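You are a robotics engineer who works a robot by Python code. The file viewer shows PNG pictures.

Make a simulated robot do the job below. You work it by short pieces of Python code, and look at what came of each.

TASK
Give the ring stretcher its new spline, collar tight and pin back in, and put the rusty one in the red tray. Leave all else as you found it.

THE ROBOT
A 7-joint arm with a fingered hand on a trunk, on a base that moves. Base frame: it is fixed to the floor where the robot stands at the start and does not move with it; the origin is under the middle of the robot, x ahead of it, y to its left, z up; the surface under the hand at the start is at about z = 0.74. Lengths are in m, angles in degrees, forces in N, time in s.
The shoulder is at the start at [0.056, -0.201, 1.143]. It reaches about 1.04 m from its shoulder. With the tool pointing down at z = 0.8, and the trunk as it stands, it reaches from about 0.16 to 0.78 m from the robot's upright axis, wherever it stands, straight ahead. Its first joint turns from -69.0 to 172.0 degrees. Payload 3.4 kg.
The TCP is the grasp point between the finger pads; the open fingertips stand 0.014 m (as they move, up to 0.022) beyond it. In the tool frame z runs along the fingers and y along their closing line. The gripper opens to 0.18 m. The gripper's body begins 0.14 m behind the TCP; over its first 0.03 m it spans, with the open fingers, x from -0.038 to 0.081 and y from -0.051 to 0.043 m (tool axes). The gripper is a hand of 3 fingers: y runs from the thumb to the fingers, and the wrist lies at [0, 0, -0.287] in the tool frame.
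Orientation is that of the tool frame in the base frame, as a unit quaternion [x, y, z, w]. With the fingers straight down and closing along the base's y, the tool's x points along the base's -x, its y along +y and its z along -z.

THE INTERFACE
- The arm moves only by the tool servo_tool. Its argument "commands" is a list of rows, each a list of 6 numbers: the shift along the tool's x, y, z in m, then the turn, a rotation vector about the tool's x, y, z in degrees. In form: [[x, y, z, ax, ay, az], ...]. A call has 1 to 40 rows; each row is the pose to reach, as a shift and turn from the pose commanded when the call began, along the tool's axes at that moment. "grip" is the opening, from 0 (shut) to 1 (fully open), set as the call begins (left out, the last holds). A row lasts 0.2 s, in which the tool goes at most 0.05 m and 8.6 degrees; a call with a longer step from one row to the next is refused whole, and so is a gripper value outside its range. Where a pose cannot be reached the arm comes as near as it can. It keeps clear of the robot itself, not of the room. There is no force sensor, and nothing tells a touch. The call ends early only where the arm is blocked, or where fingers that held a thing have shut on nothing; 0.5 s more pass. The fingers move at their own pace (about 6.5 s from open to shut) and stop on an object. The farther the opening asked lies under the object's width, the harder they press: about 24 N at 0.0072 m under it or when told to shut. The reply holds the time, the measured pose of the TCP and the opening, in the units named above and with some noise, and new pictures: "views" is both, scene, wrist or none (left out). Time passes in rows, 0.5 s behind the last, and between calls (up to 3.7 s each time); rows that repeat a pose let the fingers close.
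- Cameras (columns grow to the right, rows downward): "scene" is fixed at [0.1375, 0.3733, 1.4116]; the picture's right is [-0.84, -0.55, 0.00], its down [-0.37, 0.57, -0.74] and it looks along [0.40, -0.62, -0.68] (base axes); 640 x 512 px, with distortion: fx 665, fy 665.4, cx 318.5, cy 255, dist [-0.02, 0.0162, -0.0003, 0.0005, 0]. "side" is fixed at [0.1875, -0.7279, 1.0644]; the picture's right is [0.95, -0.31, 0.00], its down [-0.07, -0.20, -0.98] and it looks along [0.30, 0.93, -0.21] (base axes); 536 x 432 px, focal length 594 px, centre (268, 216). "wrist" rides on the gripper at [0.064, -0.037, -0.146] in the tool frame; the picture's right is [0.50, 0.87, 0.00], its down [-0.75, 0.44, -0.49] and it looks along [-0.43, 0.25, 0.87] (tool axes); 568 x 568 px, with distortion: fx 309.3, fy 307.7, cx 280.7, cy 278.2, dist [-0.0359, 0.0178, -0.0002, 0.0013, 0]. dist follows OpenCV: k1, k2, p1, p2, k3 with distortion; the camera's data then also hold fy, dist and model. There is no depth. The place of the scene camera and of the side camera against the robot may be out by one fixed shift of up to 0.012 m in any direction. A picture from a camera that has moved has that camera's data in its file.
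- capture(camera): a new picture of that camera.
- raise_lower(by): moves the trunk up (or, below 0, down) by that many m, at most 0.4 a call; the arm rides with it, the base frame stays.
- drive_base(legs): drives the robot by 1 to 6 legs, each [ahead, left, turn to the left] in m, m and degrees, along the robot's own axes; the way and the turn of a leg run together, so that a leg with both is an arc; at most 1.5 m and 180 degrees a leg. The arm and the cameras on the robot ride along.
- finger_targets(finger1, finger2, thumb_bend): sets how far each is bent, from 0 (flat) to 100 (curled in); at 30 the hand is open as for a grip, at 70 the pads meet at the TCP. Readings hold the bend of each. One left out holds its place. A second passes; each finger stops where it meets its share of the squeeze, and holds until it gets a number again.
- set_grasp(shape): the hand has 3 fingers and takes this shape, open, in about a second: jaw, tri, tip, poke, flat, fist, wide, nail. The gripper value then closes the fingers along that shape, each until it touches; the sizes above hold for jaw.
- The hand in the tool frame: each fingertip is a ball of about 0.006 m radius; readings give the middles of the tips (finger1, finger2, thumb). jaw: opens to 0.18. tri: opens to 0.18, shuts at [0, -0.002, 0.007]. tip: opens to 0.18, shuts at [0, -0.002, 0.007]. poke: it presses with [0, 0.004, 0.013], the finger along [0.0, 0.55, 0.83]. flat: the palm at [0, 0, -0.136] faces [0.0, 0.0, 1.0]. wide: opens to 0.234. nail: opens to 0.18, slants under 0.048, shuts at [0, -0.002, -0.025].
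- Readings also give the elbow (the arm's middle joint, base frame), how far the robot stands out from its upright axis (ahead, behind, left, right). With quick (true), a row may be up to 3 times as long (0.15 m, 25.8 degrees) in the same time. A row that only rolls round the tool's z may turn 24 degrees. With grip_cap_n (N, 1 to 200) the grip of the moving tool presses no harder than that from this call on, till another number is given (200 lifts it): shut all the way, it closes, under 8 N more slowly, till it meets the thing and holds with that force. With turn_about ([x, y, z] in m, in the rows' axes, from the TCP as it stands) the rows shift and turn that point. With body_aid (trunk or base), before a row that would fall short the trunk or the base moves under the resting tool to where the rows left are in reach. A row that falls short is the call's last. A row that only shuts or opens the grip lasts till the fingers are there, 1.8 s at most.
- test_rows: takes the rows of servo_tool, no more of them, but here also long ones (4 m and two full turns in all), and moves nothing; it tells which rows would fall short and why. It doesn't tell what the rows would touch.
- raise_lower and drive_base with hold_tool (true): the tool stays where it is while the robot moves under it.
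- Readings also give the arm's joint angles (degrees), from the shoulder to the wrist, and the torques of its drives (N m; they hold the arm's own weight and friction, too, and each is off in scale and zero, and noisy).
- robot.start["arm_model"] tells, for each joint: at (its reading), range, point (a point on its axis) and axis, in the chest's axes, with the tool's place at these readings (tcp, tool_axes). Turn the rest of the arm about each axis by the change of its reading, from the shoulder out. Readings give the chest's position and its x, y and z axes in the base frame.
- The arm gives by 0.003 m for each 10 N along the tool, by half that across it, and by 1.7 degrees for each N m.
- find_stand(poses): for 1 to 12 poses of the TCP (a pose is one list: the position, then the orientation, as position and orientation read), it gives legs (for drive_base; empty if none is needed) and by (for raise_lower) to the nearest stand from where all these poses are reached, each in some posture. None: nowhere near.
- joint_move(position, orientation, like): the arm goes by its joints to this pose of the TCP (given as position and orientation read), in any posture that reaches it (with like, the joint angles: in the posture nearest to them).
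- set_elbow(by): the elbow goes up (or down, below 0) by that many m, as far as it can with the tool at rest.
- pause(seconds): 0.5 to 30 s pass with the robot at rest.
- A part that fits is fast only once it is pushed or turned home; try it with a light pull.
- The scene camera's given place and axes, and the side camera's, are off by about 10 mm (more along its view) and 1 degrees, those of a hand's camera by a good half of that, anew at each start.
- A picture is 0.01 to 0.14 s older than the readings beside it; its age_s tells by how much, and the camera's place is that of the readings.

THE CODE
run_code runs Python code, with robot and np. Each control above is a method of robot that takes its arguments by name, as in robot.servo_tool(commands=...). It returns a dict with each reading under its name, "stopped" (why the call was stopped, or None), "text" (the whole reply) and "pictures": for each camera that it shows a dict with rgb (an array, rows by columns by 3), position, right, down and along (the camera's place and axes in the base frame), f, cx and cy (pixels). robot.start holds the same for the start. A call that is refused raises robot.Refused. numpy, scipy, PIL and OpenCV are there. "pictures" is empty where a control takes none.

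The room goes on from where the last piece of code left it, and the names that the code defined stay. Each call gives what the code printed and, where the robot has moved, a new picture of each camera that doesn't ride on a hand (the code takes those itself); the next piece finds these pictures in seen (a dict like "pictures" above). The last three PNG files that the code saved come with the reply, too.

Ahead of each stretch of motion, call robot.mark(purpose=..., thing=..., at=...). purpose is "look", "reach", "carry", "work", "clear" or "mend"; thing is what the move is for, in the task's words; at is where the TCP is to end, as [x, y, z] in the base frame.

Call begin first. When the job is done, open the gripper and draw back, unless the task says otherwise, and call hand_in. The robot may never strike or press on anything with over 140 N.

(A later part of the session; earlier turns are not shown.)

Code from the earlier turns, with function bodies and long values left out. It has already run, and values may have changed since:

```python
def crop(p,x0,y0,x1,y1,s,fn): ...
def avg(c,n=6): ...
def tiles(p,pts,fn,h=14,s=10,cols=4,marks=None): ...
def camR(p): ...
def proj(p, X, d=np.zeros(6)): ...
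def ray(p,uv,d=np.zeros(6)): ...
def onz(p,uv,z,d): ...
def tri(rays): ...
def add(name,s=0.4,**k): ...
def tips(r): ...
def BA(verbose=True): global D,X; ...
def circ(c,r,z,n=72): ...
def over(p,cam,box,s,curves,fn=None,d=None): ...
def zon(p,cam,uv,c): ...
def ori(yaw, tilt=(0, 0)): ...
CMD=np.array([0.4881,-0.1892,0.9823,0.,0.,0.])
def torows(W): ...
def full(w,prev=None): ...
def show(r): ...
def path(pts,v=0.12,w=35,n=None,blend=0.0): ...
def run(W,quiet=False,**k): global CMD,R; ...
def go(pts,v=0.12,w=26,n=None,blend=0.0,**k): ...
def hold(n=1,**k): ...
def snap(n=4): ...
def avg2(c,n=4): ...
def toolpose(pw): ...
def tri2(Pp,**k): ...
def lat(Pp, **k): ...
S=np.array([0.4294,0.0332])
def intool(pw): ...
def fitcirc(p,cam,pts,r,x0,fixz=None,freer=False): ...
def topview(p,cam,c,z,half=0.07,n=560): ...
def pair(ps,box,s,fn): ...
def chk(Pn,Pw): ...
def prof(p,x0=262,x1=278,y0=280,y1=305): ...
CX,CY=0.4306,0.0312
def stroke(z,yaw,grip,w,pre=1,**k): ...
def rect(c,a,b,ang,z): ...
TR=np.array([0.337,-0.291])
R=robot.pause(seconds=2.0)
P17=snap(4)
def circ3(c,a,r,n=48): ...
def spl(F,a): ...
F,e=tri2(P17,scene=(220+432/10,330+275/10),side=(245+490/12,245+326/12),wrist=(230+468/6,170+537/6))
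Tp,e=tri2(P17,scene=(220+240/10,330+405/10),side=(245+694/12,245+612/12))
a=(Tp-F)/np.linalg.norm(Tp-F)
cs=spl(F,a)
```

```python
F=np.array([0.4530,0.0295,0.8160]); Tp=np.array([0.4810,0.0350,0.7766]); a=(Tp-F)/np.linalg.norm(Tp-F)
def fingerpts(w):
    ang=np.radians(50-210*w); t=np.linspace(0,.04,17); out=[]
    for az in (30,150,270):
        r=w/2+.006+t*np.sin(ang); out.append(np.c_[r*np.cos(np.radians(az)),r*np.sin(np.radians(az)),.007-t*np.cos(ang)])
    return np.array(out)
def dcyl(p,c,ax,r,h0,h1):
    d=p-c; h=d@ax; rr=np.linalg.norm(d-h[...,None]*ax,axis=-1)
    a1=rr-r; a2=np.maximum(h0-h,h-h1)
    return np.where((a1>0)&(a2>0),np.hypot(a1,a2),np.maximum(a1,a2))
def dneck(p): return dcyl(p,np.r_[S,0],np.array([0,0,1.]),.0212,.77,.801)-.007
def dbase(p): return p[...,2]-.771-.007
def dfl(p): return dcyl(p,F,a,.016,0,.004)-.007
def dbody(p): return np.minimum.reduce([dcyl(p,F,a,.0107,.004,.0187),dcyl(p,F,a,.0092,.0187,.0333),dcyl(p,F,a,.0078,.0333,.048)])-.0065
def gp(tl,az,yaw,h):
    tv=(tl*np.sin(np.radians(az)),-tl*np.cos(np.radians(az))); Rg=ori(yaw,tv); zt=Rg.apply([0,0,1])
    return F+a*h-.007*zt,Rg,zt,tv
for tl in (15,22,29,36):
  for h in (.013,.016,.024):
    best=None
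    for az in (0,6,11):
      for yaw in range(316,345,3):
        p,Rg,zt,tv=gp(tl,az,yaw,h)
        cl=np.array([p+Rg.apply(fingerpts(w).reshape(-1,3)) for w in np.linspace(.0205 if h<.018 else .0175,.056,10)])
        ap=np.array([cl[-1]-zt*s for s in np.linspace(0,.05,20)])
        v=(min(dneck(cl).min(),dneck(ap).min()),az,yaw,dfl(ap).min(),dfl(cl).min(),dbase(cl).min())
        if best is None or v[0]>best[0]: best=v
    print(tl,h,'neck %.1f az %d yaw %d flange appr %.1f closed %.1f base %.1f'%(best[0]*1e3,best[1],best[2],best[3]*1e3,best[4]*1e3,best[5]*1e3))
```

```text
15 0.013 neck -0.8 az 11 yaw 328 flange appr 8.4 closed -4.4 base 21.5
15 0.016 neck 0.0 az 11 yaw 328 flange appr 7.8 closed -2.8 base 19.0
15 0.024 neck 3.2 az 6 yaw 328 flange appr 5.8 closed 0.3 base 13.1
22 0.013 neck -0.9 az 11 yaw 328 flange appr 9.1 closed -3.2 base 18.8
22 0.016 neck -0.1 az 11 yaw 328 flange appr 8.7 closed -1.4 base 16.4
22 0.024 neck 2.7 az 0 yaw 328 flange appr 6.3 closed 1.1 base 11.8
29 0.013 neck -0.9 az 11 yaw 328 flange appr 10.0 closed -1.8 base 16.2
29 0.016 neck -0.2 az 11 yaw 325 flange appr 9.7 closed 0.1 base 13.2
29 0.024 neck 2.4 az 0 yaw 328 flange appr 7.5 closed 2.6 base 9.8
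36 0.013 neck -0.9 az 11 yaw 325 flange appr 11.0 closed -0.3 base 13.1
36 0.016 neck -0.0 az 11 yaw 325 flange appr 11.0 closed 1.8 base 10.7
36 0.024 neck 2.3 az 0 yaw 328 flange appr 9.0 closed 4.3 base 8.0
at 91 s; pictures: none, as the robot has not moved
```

```python
OFF=np.array([0.0012,-0.002,-0.001])
pg,Rg,zt,tv=gp(35,10,326,.025); print(pg,zt,tv)
pre=np.r_[pg-0.043*zt+OFF,326,tv]; fin=np.r_[pg+OFF,326,tv]
tt=robot.test_rows(commands=torows(path([pre,fin],v=0.08,w=30)))['text']; print(tt)
if tt.startswith('every'):
    robot.mark(purpose='mend',thing='rusty spline',at=[float(x) for x in fin[:3]])
    go([pre],w=34,grip=0.275,grip_cap_n=200)
    P18=snap()
    cs=spl(F,a)
    over(P18['scene'],'scene',(220,310,340,420),8,cs+[tips(R)],'a.png');over(P18['side'],'side',(235,225,325,325),10,cs+[tips(R)],'b.png')
    over(intool(P18['wrist']),'wrist',(200,150,370,320),6,[np.array([[0,0,z] for z in np.arange(0,.08,.005)]),circ([0,0],.016,.025)],'c.png')
```

```text
[0.4634351  0.03162923 0.8014865 ] [ 0.56486252  0.0996005  -0.81915204] (np.float64(6.077686218342562), np.float64(-34.468271355427284))
every row is in reach
fingertips at the last pose, as now bent (base frame): [[0.467, 0.036, 0.794], [0.474, 0.03, 0.798], [0.466, 0.026, 0.794]]
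t 93.6; stopped None; position [0.4391, 0.0266, 0.8375]; grip_width 0.0504; bend [59.0, 59.0, 59.0]; fingertips [[0.0268, 0.0151, 0.0068], [-0.0267, 0.016, 0.0069], [0.0002, -0.0307, 0.0077]]; joint angles [107.8, 18.8, -105.1, 133.3, -124.6, 84.9, -116.6]; joint torques [20.41, 1.49, 7.83, -1.75, 0.33, 0.13, 0.09]; 
 cmd [  0.4403   0.0253   0.8357 326.       6.0777 -34.4683] rot err [-0.05  0.01 -0.04]
at 94 s; pictures: scene, side, a.png, b.png, c.png
```

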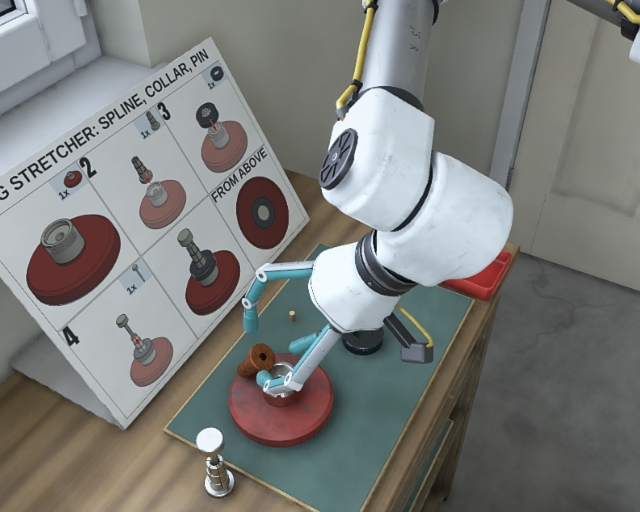

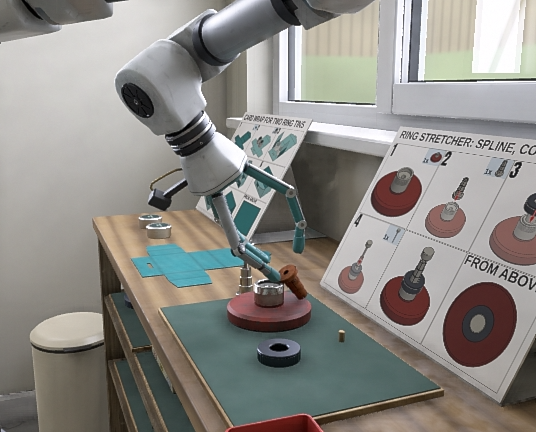

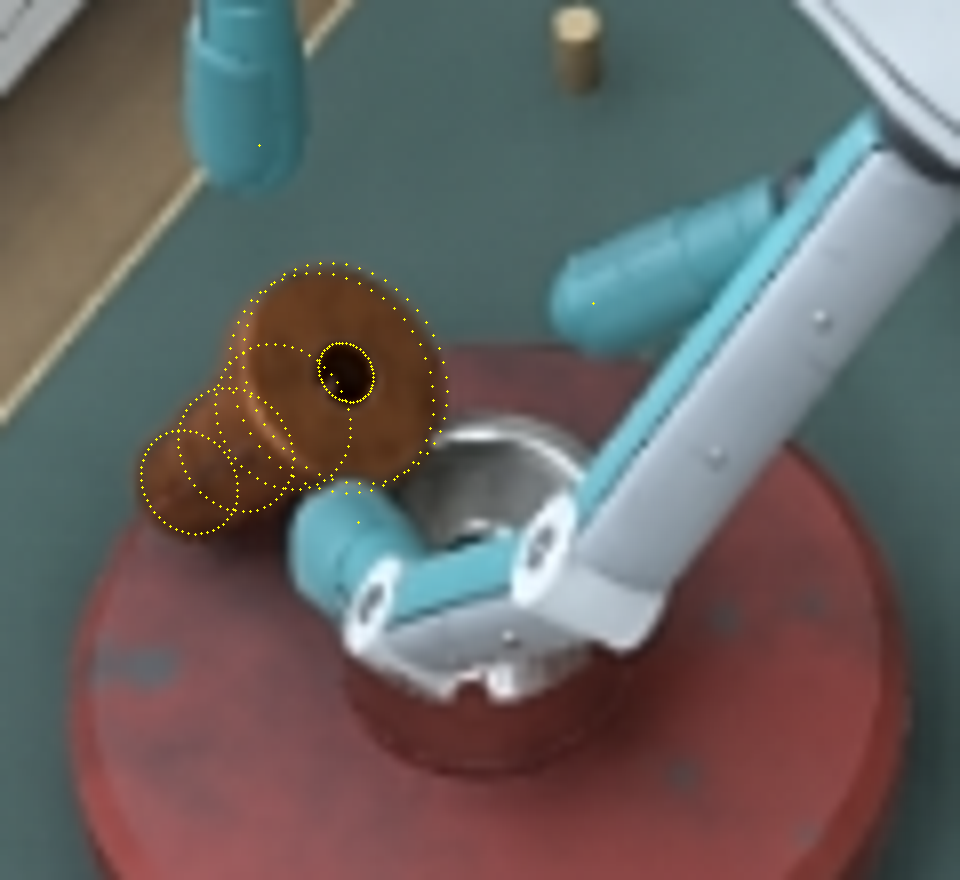

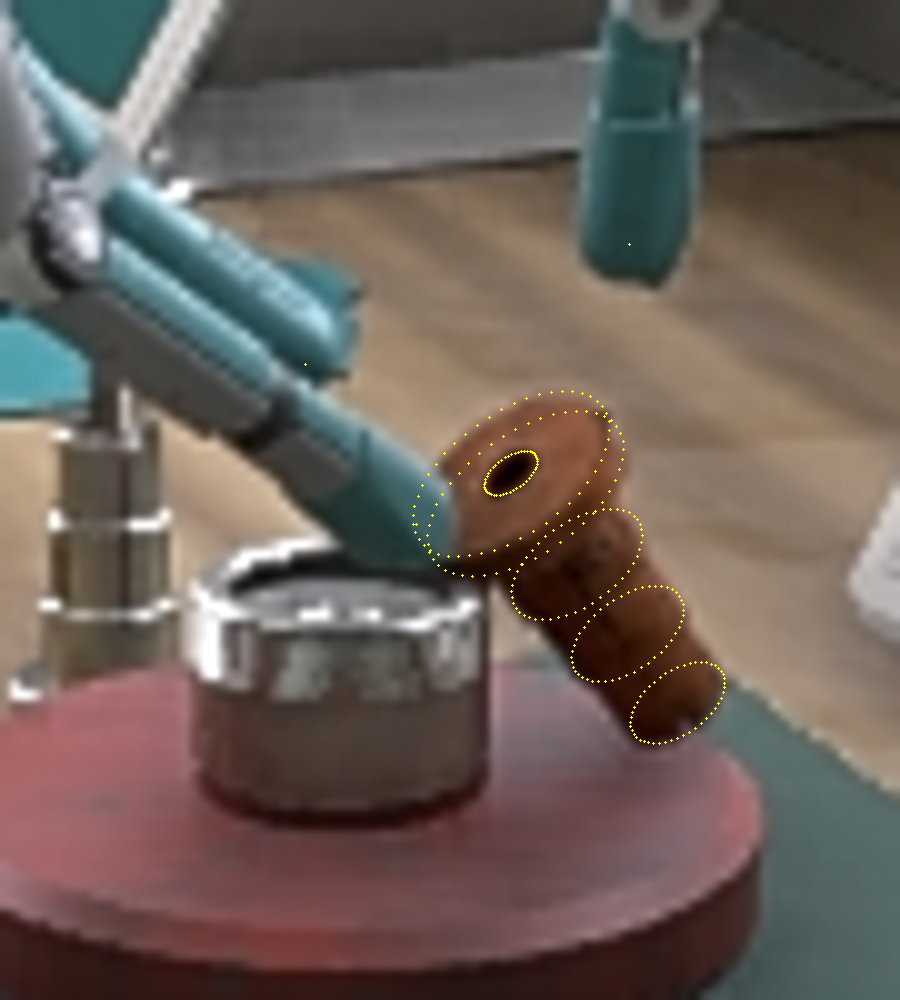

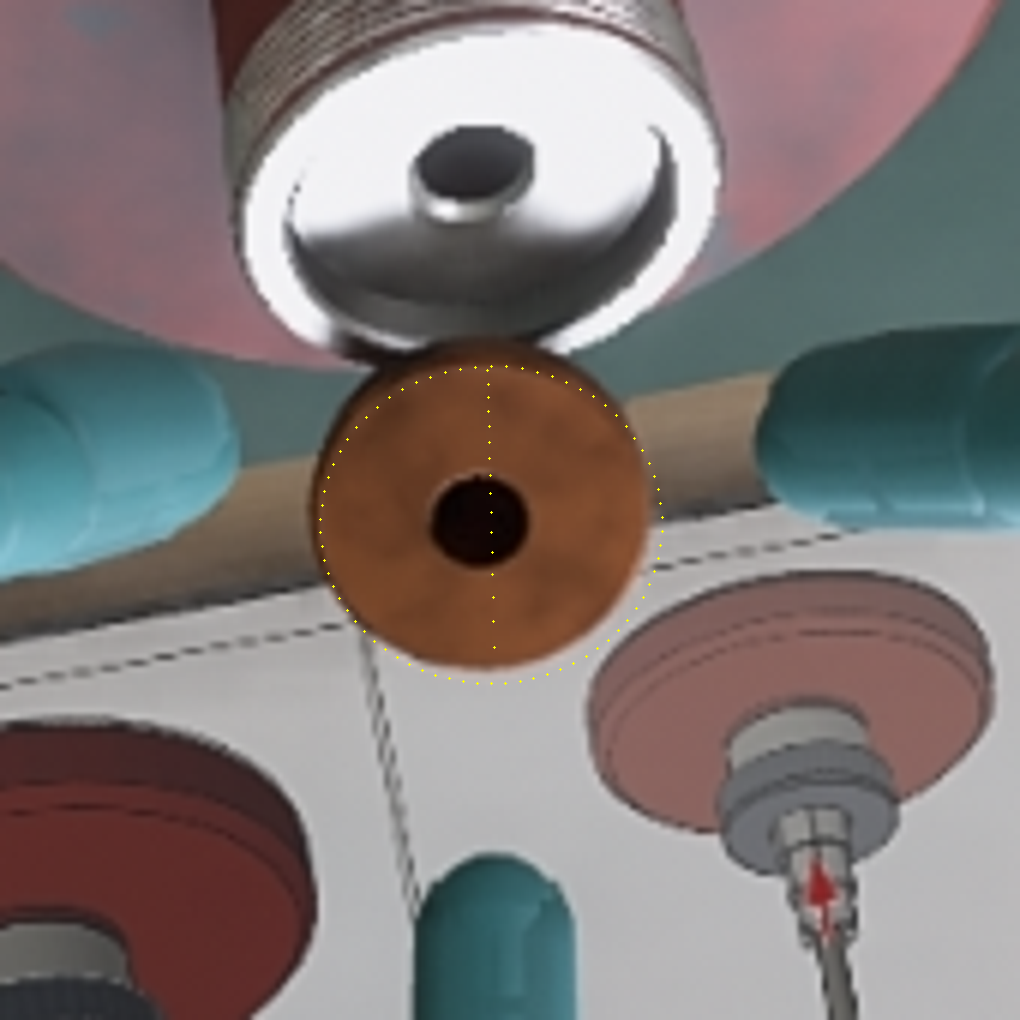

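```python
cor=Rg.apply([-0.0005,-0.0012,0]); print(cor)
fin[:3]+=cor
mid=fin.copy(); mid[:3]-=0.033*zt
go([mid,fin],v=0.035,blend=0.002)
P19=snap()
cs=spl(F,a)
over(P19['scene'],'scene',(220,310,340,420),7,cs,'a.png');over(P19['side'],'side',(235,225,335,325),9,cs,'b.png')
over(intool(P19['wrist']),'wrist',(190,150,380,340),5,[np.array([[0,0,z] for z in np.arange(-.015,.035,.005)]),circ([0,0],.016,-.018)],'c.png')
```

```text
[-0.00017211 -0.00125956 -0.00027183]
t 95.9; stopped None; position [0.4641, 0.0286, 0.8014]; grip_width 0.0504; bend [59.0, 59.0, 59.0]; fingertips [[0.0268, 0.0151, 0.0068], [-0.0267, 0.016, 0.0069], [0.0002, -0.0307, 0.0077]]; joint angles [104.7, 19.1, -108.9, 129.0, -129.7, 81.3, -118.6]; joint torques [20.49, 1.75, 8.08, -2.06, 0.29, 0.07, -0.05]; 
 cmd [  0.4645   0.0284   0.8002 326.       6.0777 -34.4683] rot err [-0.08 -0.09 -0.05]
at 96 s; pictures: scene, side, a.png, b.png, c.png
```

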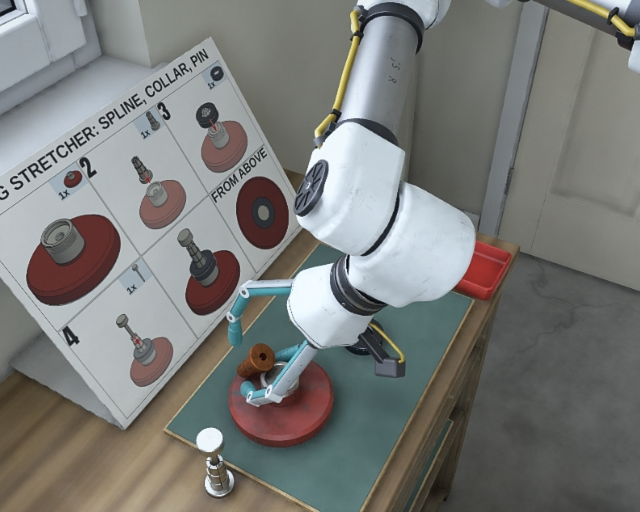

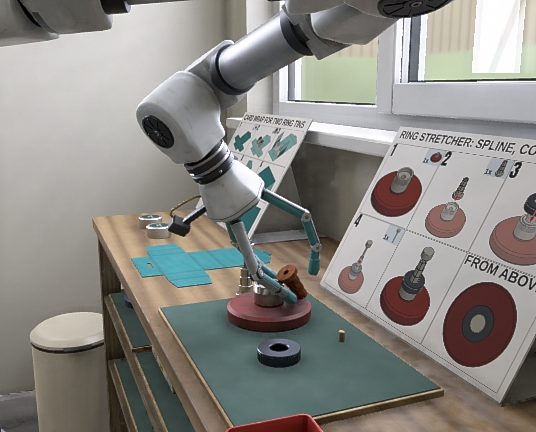

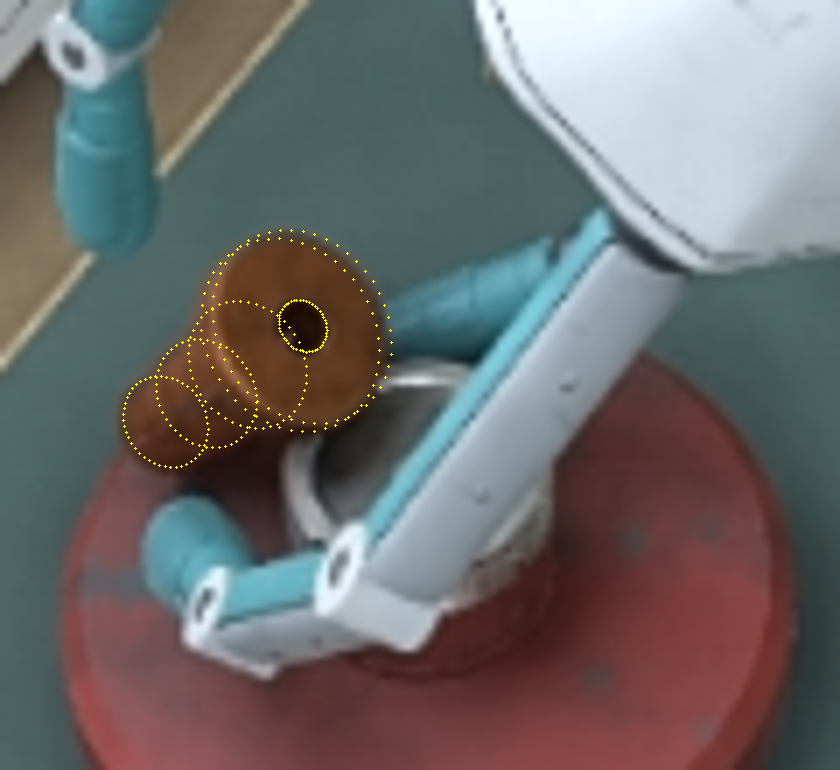

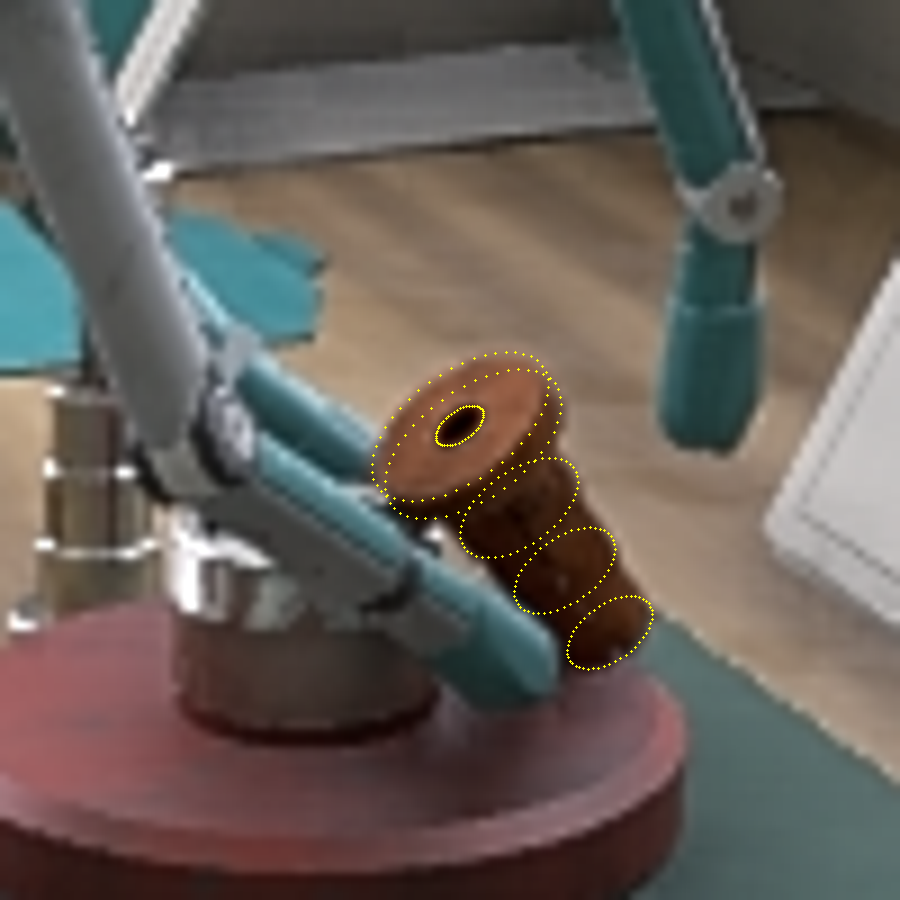

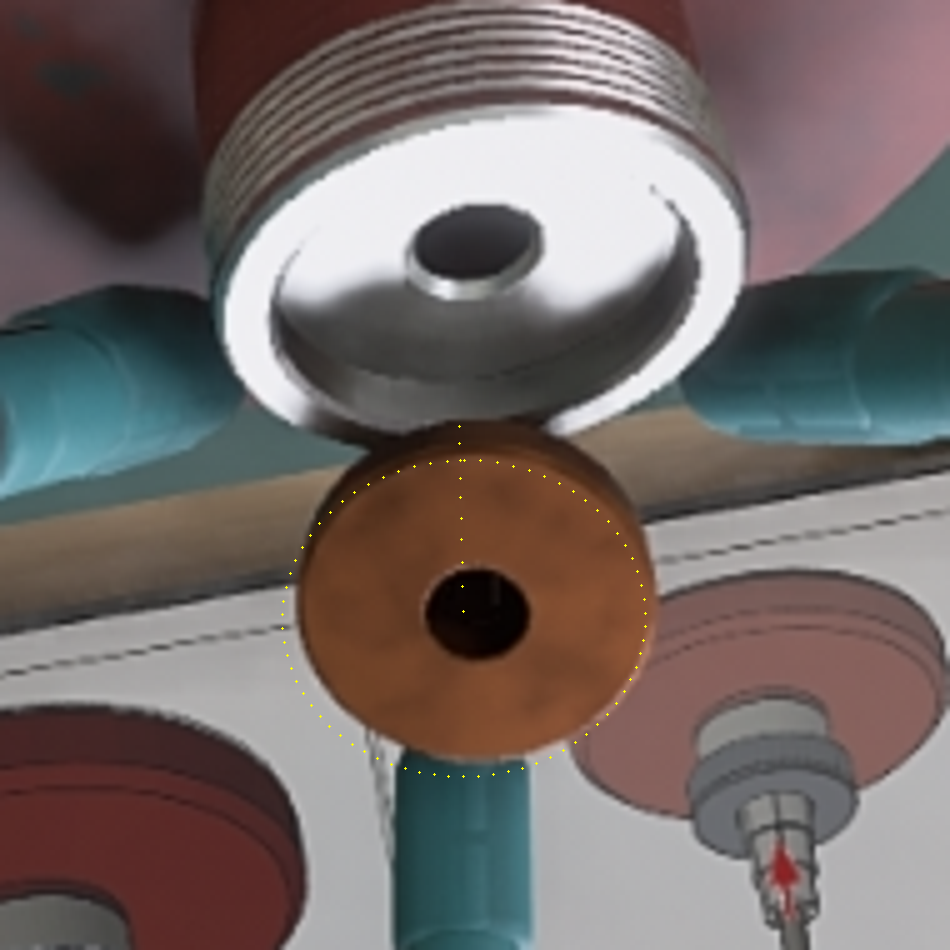

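```python
fin2=fin.copy(); fin2[:3]+=Rg.apply([0.0006,0.0006,0])
run([fin2]*7,grip=0.0145/0.18)
P20=snap()
over(P20['scene'],'scene',(220,310,340,420),7,cs,'a.png');over(P20['side'],'side',(235,225,335,325),9,cs,'b.png')
over(intool(P20['wrist']),'wrist',(190,150,380,340),5,[np.array([[0,0,z] for z in np.arange(-.015,.035,.005)]),circ([0,0],.016,-.018)],'c.png')
```

```text
t 98.3; stopped None; position [0.4646, 0.03, 0.8013]; grip_width 0.021; bend [67.0, 68.0, 65.0]; fingertips [[0.0117, 0.007, 0.0058], [-0.0099, 0.0063, 0.0063], [0.0002, -0.0123, 0.0057]]; joint angles [104.6, 18.9, -108.9, 128.8, -129.7, 81.4, -118.5]; joint torques [21.27, 1.52, 8.95, -1.75, 0.26, 0.17, -0.03]; 
 cmd [  0.4643   0.0292   0.8002 326.       6.0777 -34.4683] rot err [-0.08 -0.09 -0.05]
at 98 s; pictures: scene, side, a.png, b.png, c.png
```

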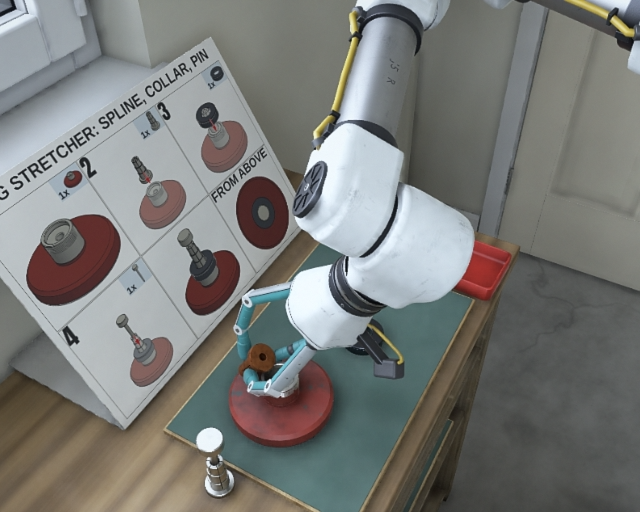

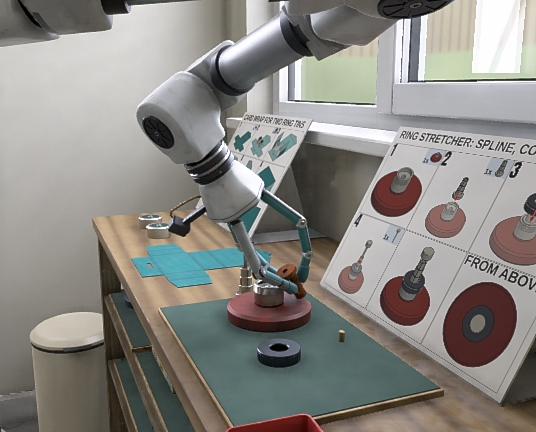

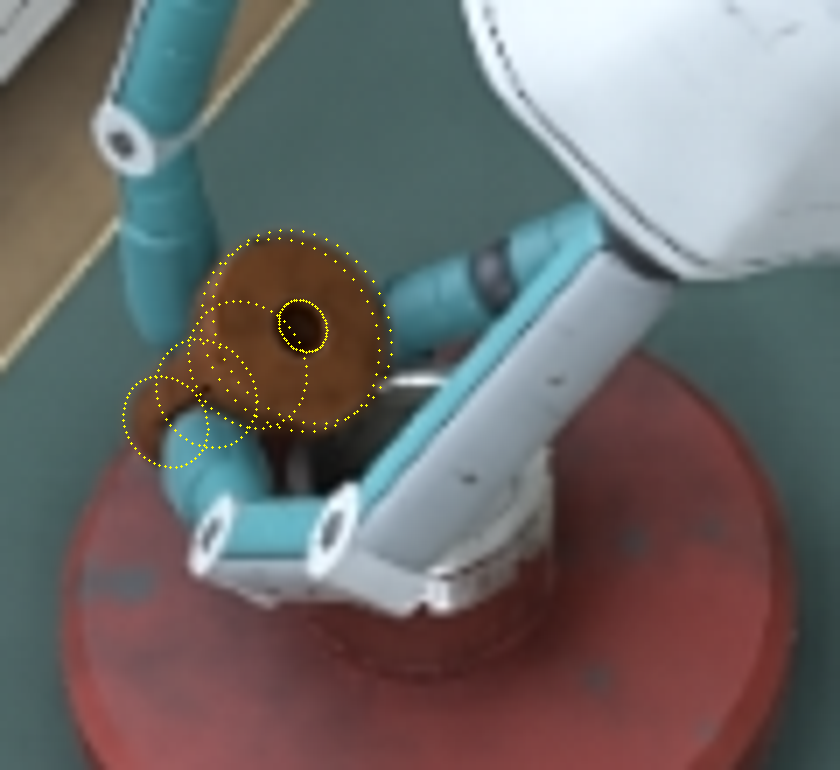

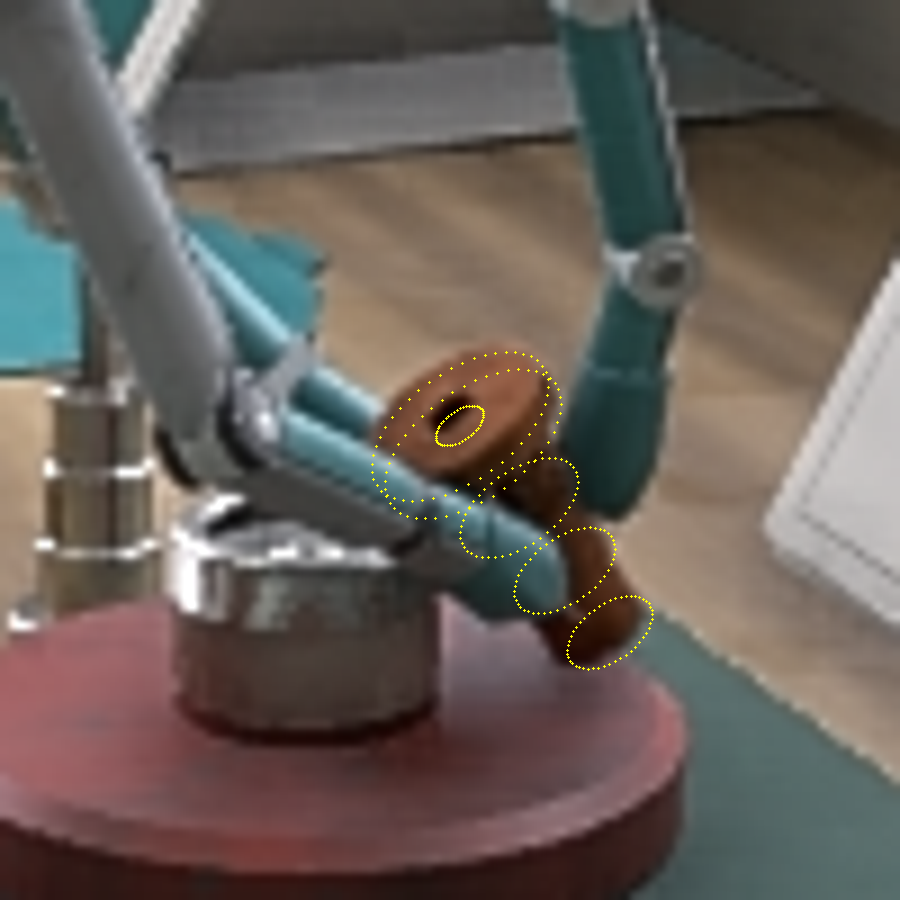

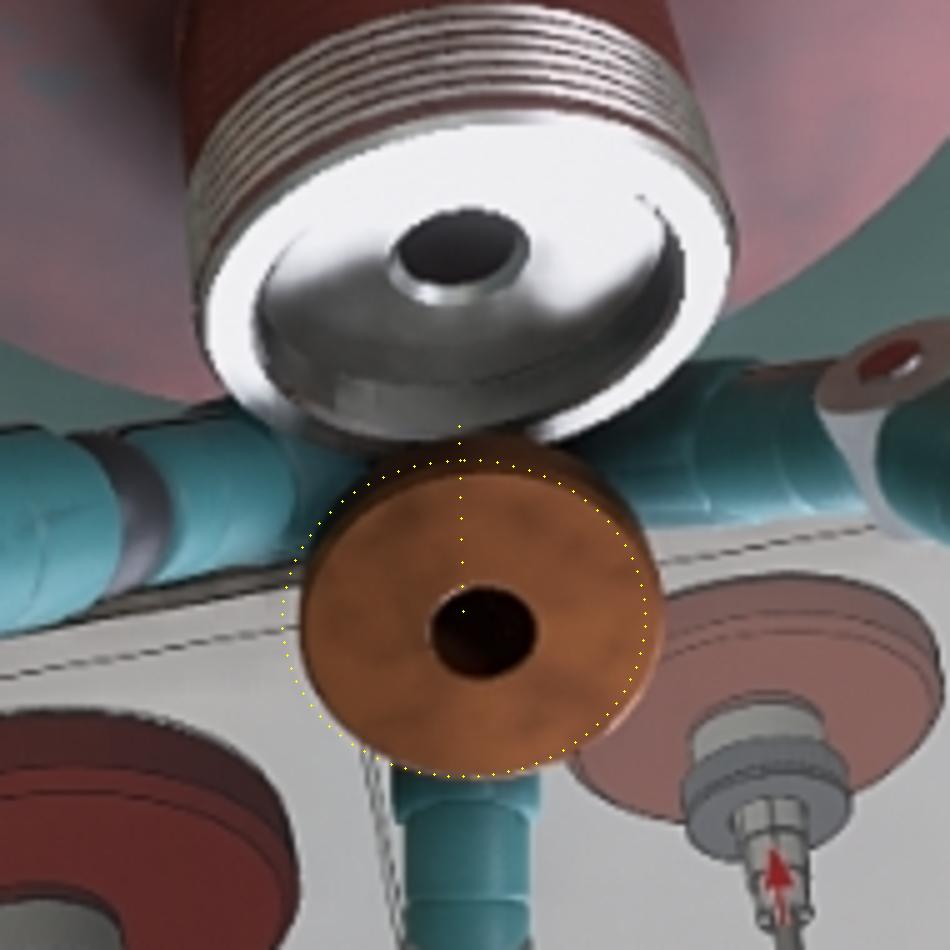

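```python
R=robot.pause(seconds=0.6); show(R)
P21=snap(3)
pair([P20['wrist'],P21['wrist']],(220,200,350,330),4.5,'c.png');pair([P20['side'],P21['side']],(255,245,325,315),8,'b.png')
```

```text
t 98.9; stopped None; position [0.4647, 0.03, 0.8013]; grip_width 0.021; bend [67.0, 68.0, 65.0]; fingertips [[0.0117, 0.007, 0.0058], [-0.0099, 0.0063, 0.0063], [0.0002, -0.0123, 0.0057]]; joint angles [104.6, 18.9, -108.9, 128.8, -129.7, 81.4, -118.5]; joint torques [21.3, 1.7, 8.87, -1.78, 0.19, 0.16, -0.08]; 
 cmd [  0.4643   0.0292   0.8002 326.       6.0777 -34.4683] rot err [-0.08 -0.09 -0.05]
at 99 s; pictures: scene, side, c.png, b.png
```

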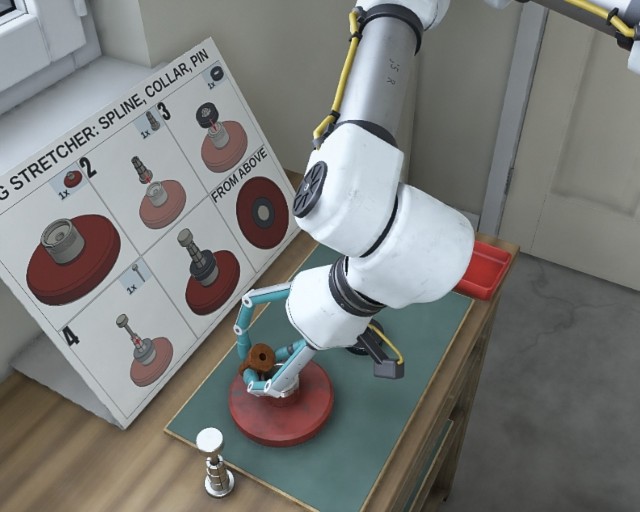

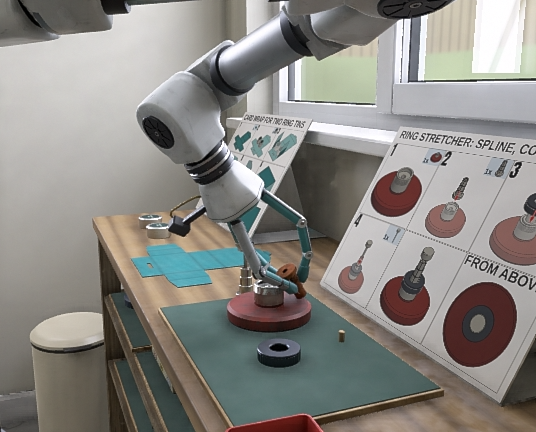

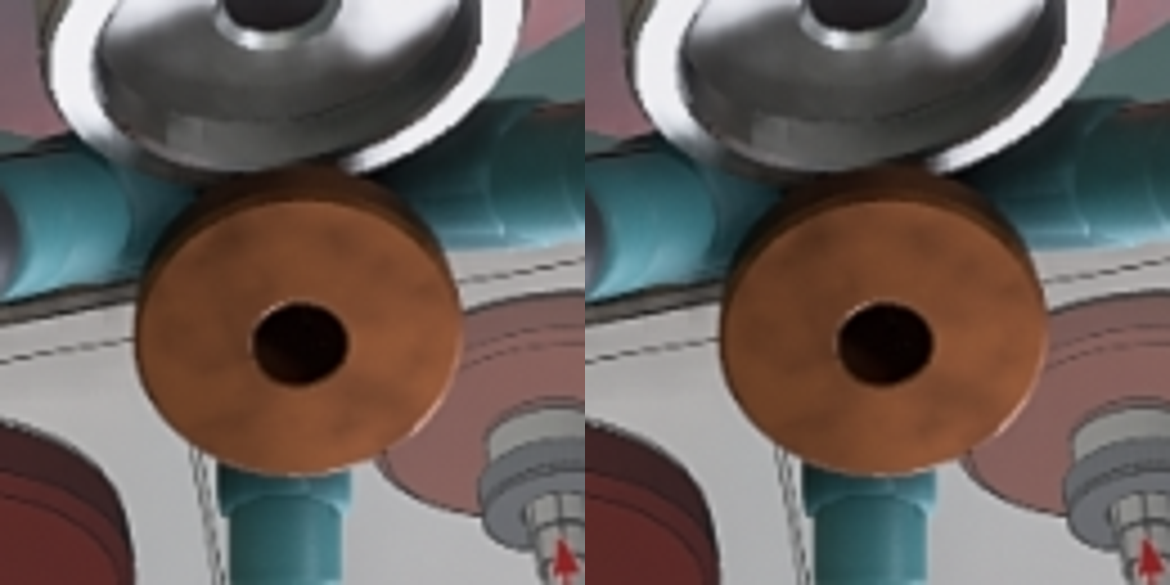

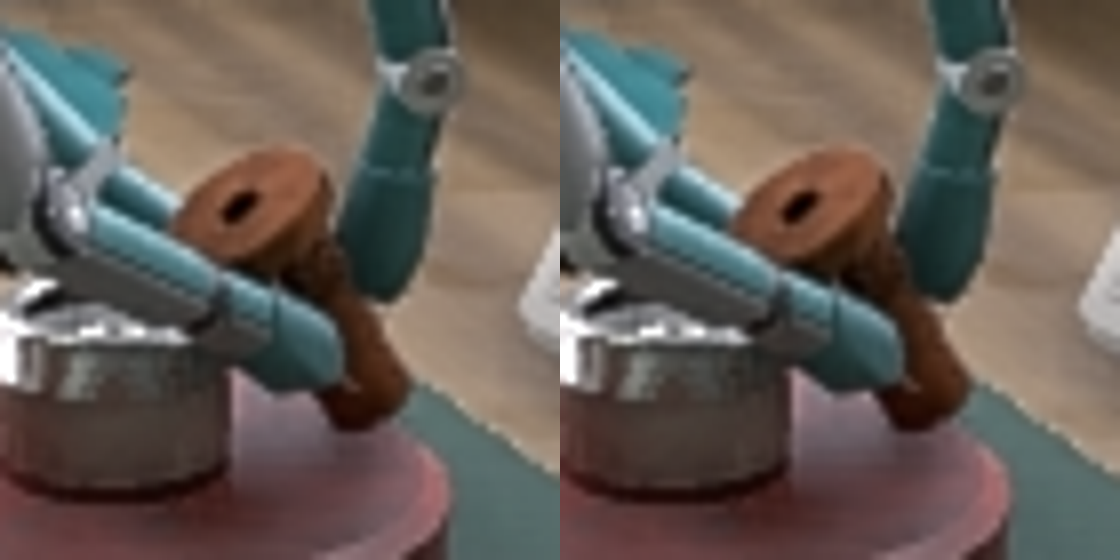

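```python
robot.mark(purpose='mend',thing='rusty spline',at=[0.468,0.0292,0.82])
run(np.vstack([[CMD.copy()]*2,path([(0.468,0.0292,0.818)],v=0.025)]),grip_cap_n=7)
P22=snap(3)
pair([P21['wrist'],P22['wrist']],(220,200,350,330),4.5,'c.png');pair([P21['side'],P22['side']],(255,235,325,315),8,'b.png');pair([P21['scene'],P22['scene']],(225,315,305,405),7,'a.png')
```

```text
t 100.9; stopped None; position [0.4667, 0.0285, 0.8199]; grip_width 0.0206; bend [67.0, 68.0, 65.0]; fingertips [[0.0133, 0.0075, 0.0059], [-0.0108, 0.0061, 0.0059], [0.0002, -0.0148, 0.0055]]; joint angles [106.5, 19.8, -107.4, 129.0, -127.0, 81.2, -119.9]; joint torques [21.79, 2.31, 9.21, -2.37, 0.29, 0.05, -0.06]; 
 cmd [  0.468    0.0292   0.818  326.       6.0777 -34.4683] rot err [-0.05  0.01 -0.04]
at 101 s; pictures: scene, side, c.png, b.png, a.png
```

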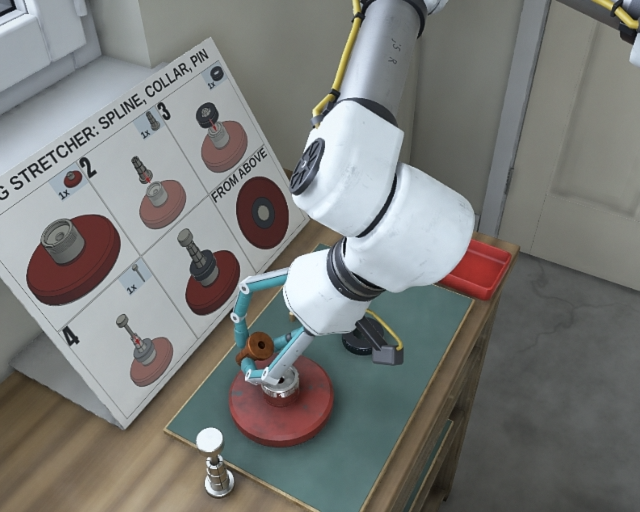

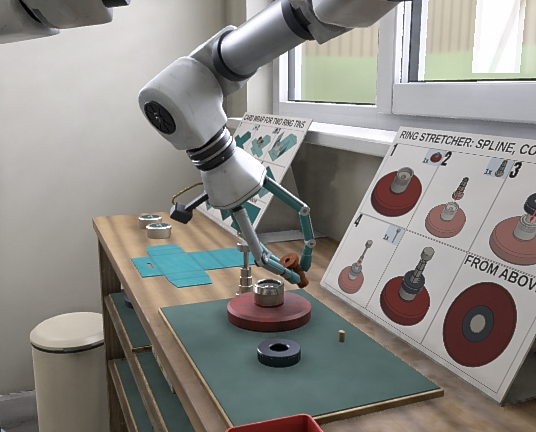

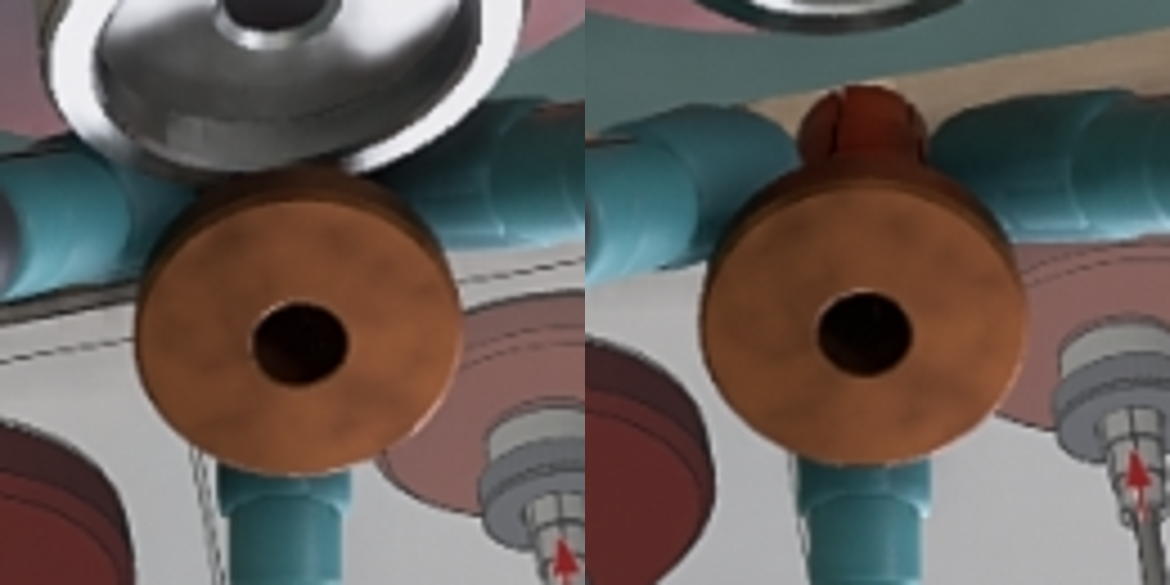

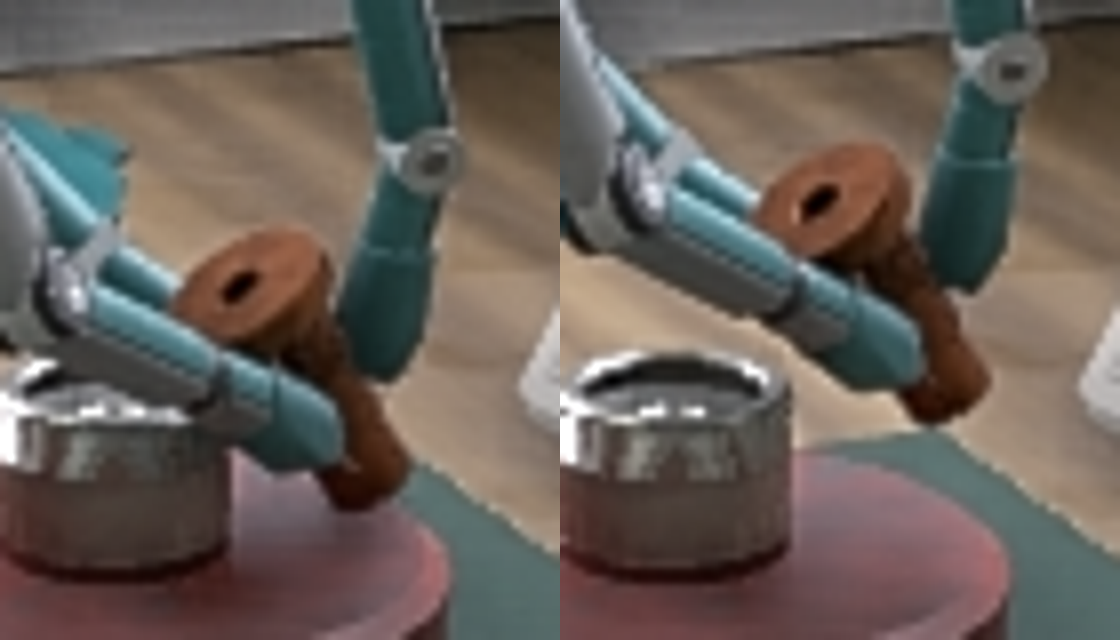

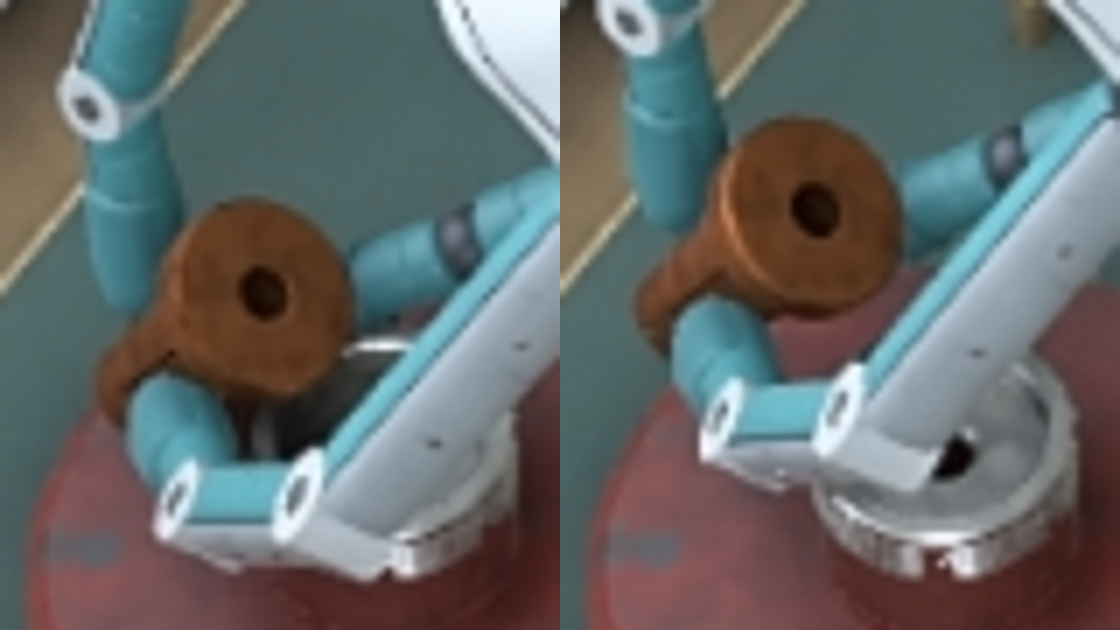

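```python
W=path([(0.464,0.0,0.845,322,5.5,-31),(0.337,-0.292,0.84,280,0,0),(0.337,-0.292,0.812,280,0,0)],v=0.11,blend=0.012)
tt=robot.test_rows(commands=torows(W))['text']; print(tt)
if tt.startswith('every'):
    robot.mark(purpose='carry',thing='rusty spline',at=[0.337,-0.292,0.775])
    run(W)
    P23=snap(4)
    cs=[np.array([[TR[0],TR[1],z] for z in np.arange(.745,.85,.01)])]
    over(P23['scene'],'scene',(425,195,525,305),9,cs,'a.png');over(P23['side'],'side',(225,330,335,432),9,cs,'b.png')
    over(intool(P23['wrist']),'wrist',(170,100,400,330),4,[np.array([[0,0,z] for z in np.arange(-.02,.035,.005)])],'c.png')
```

```text
every row is in reach
fingertips at the last pose, as now bent (base frame): [[0.341, -0.277, 0.807], [0.344, -0.301, 0.807], [0.322, -0.294, 0.807]]
t 106.6; stopped None; position [0.3358, -0.2925, 0.8136]; grip_width 0.0209; bend [67.0, 68.0, 65.0]; fingertips [[0.0133, 0.0075, 0.0059], [-0.0109, 0.005, 0.0066], [0.0002, -0.0148, 0.0055]]; joint angles [108.4, 82.5, -109.8, 133.0, -95.0, 83.1, -139.3]; joint torques [10.44, -1.56, 8.38, -1.67, 0.88, -0.1, 0.03]; 
 cmd [  0.337  -0.292   0.812 280.      0.      0.   ] rot err [-0.09  0.07 -0.27]
at 107 s; pictures: scene, side, a.png, b.png, c.png
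```

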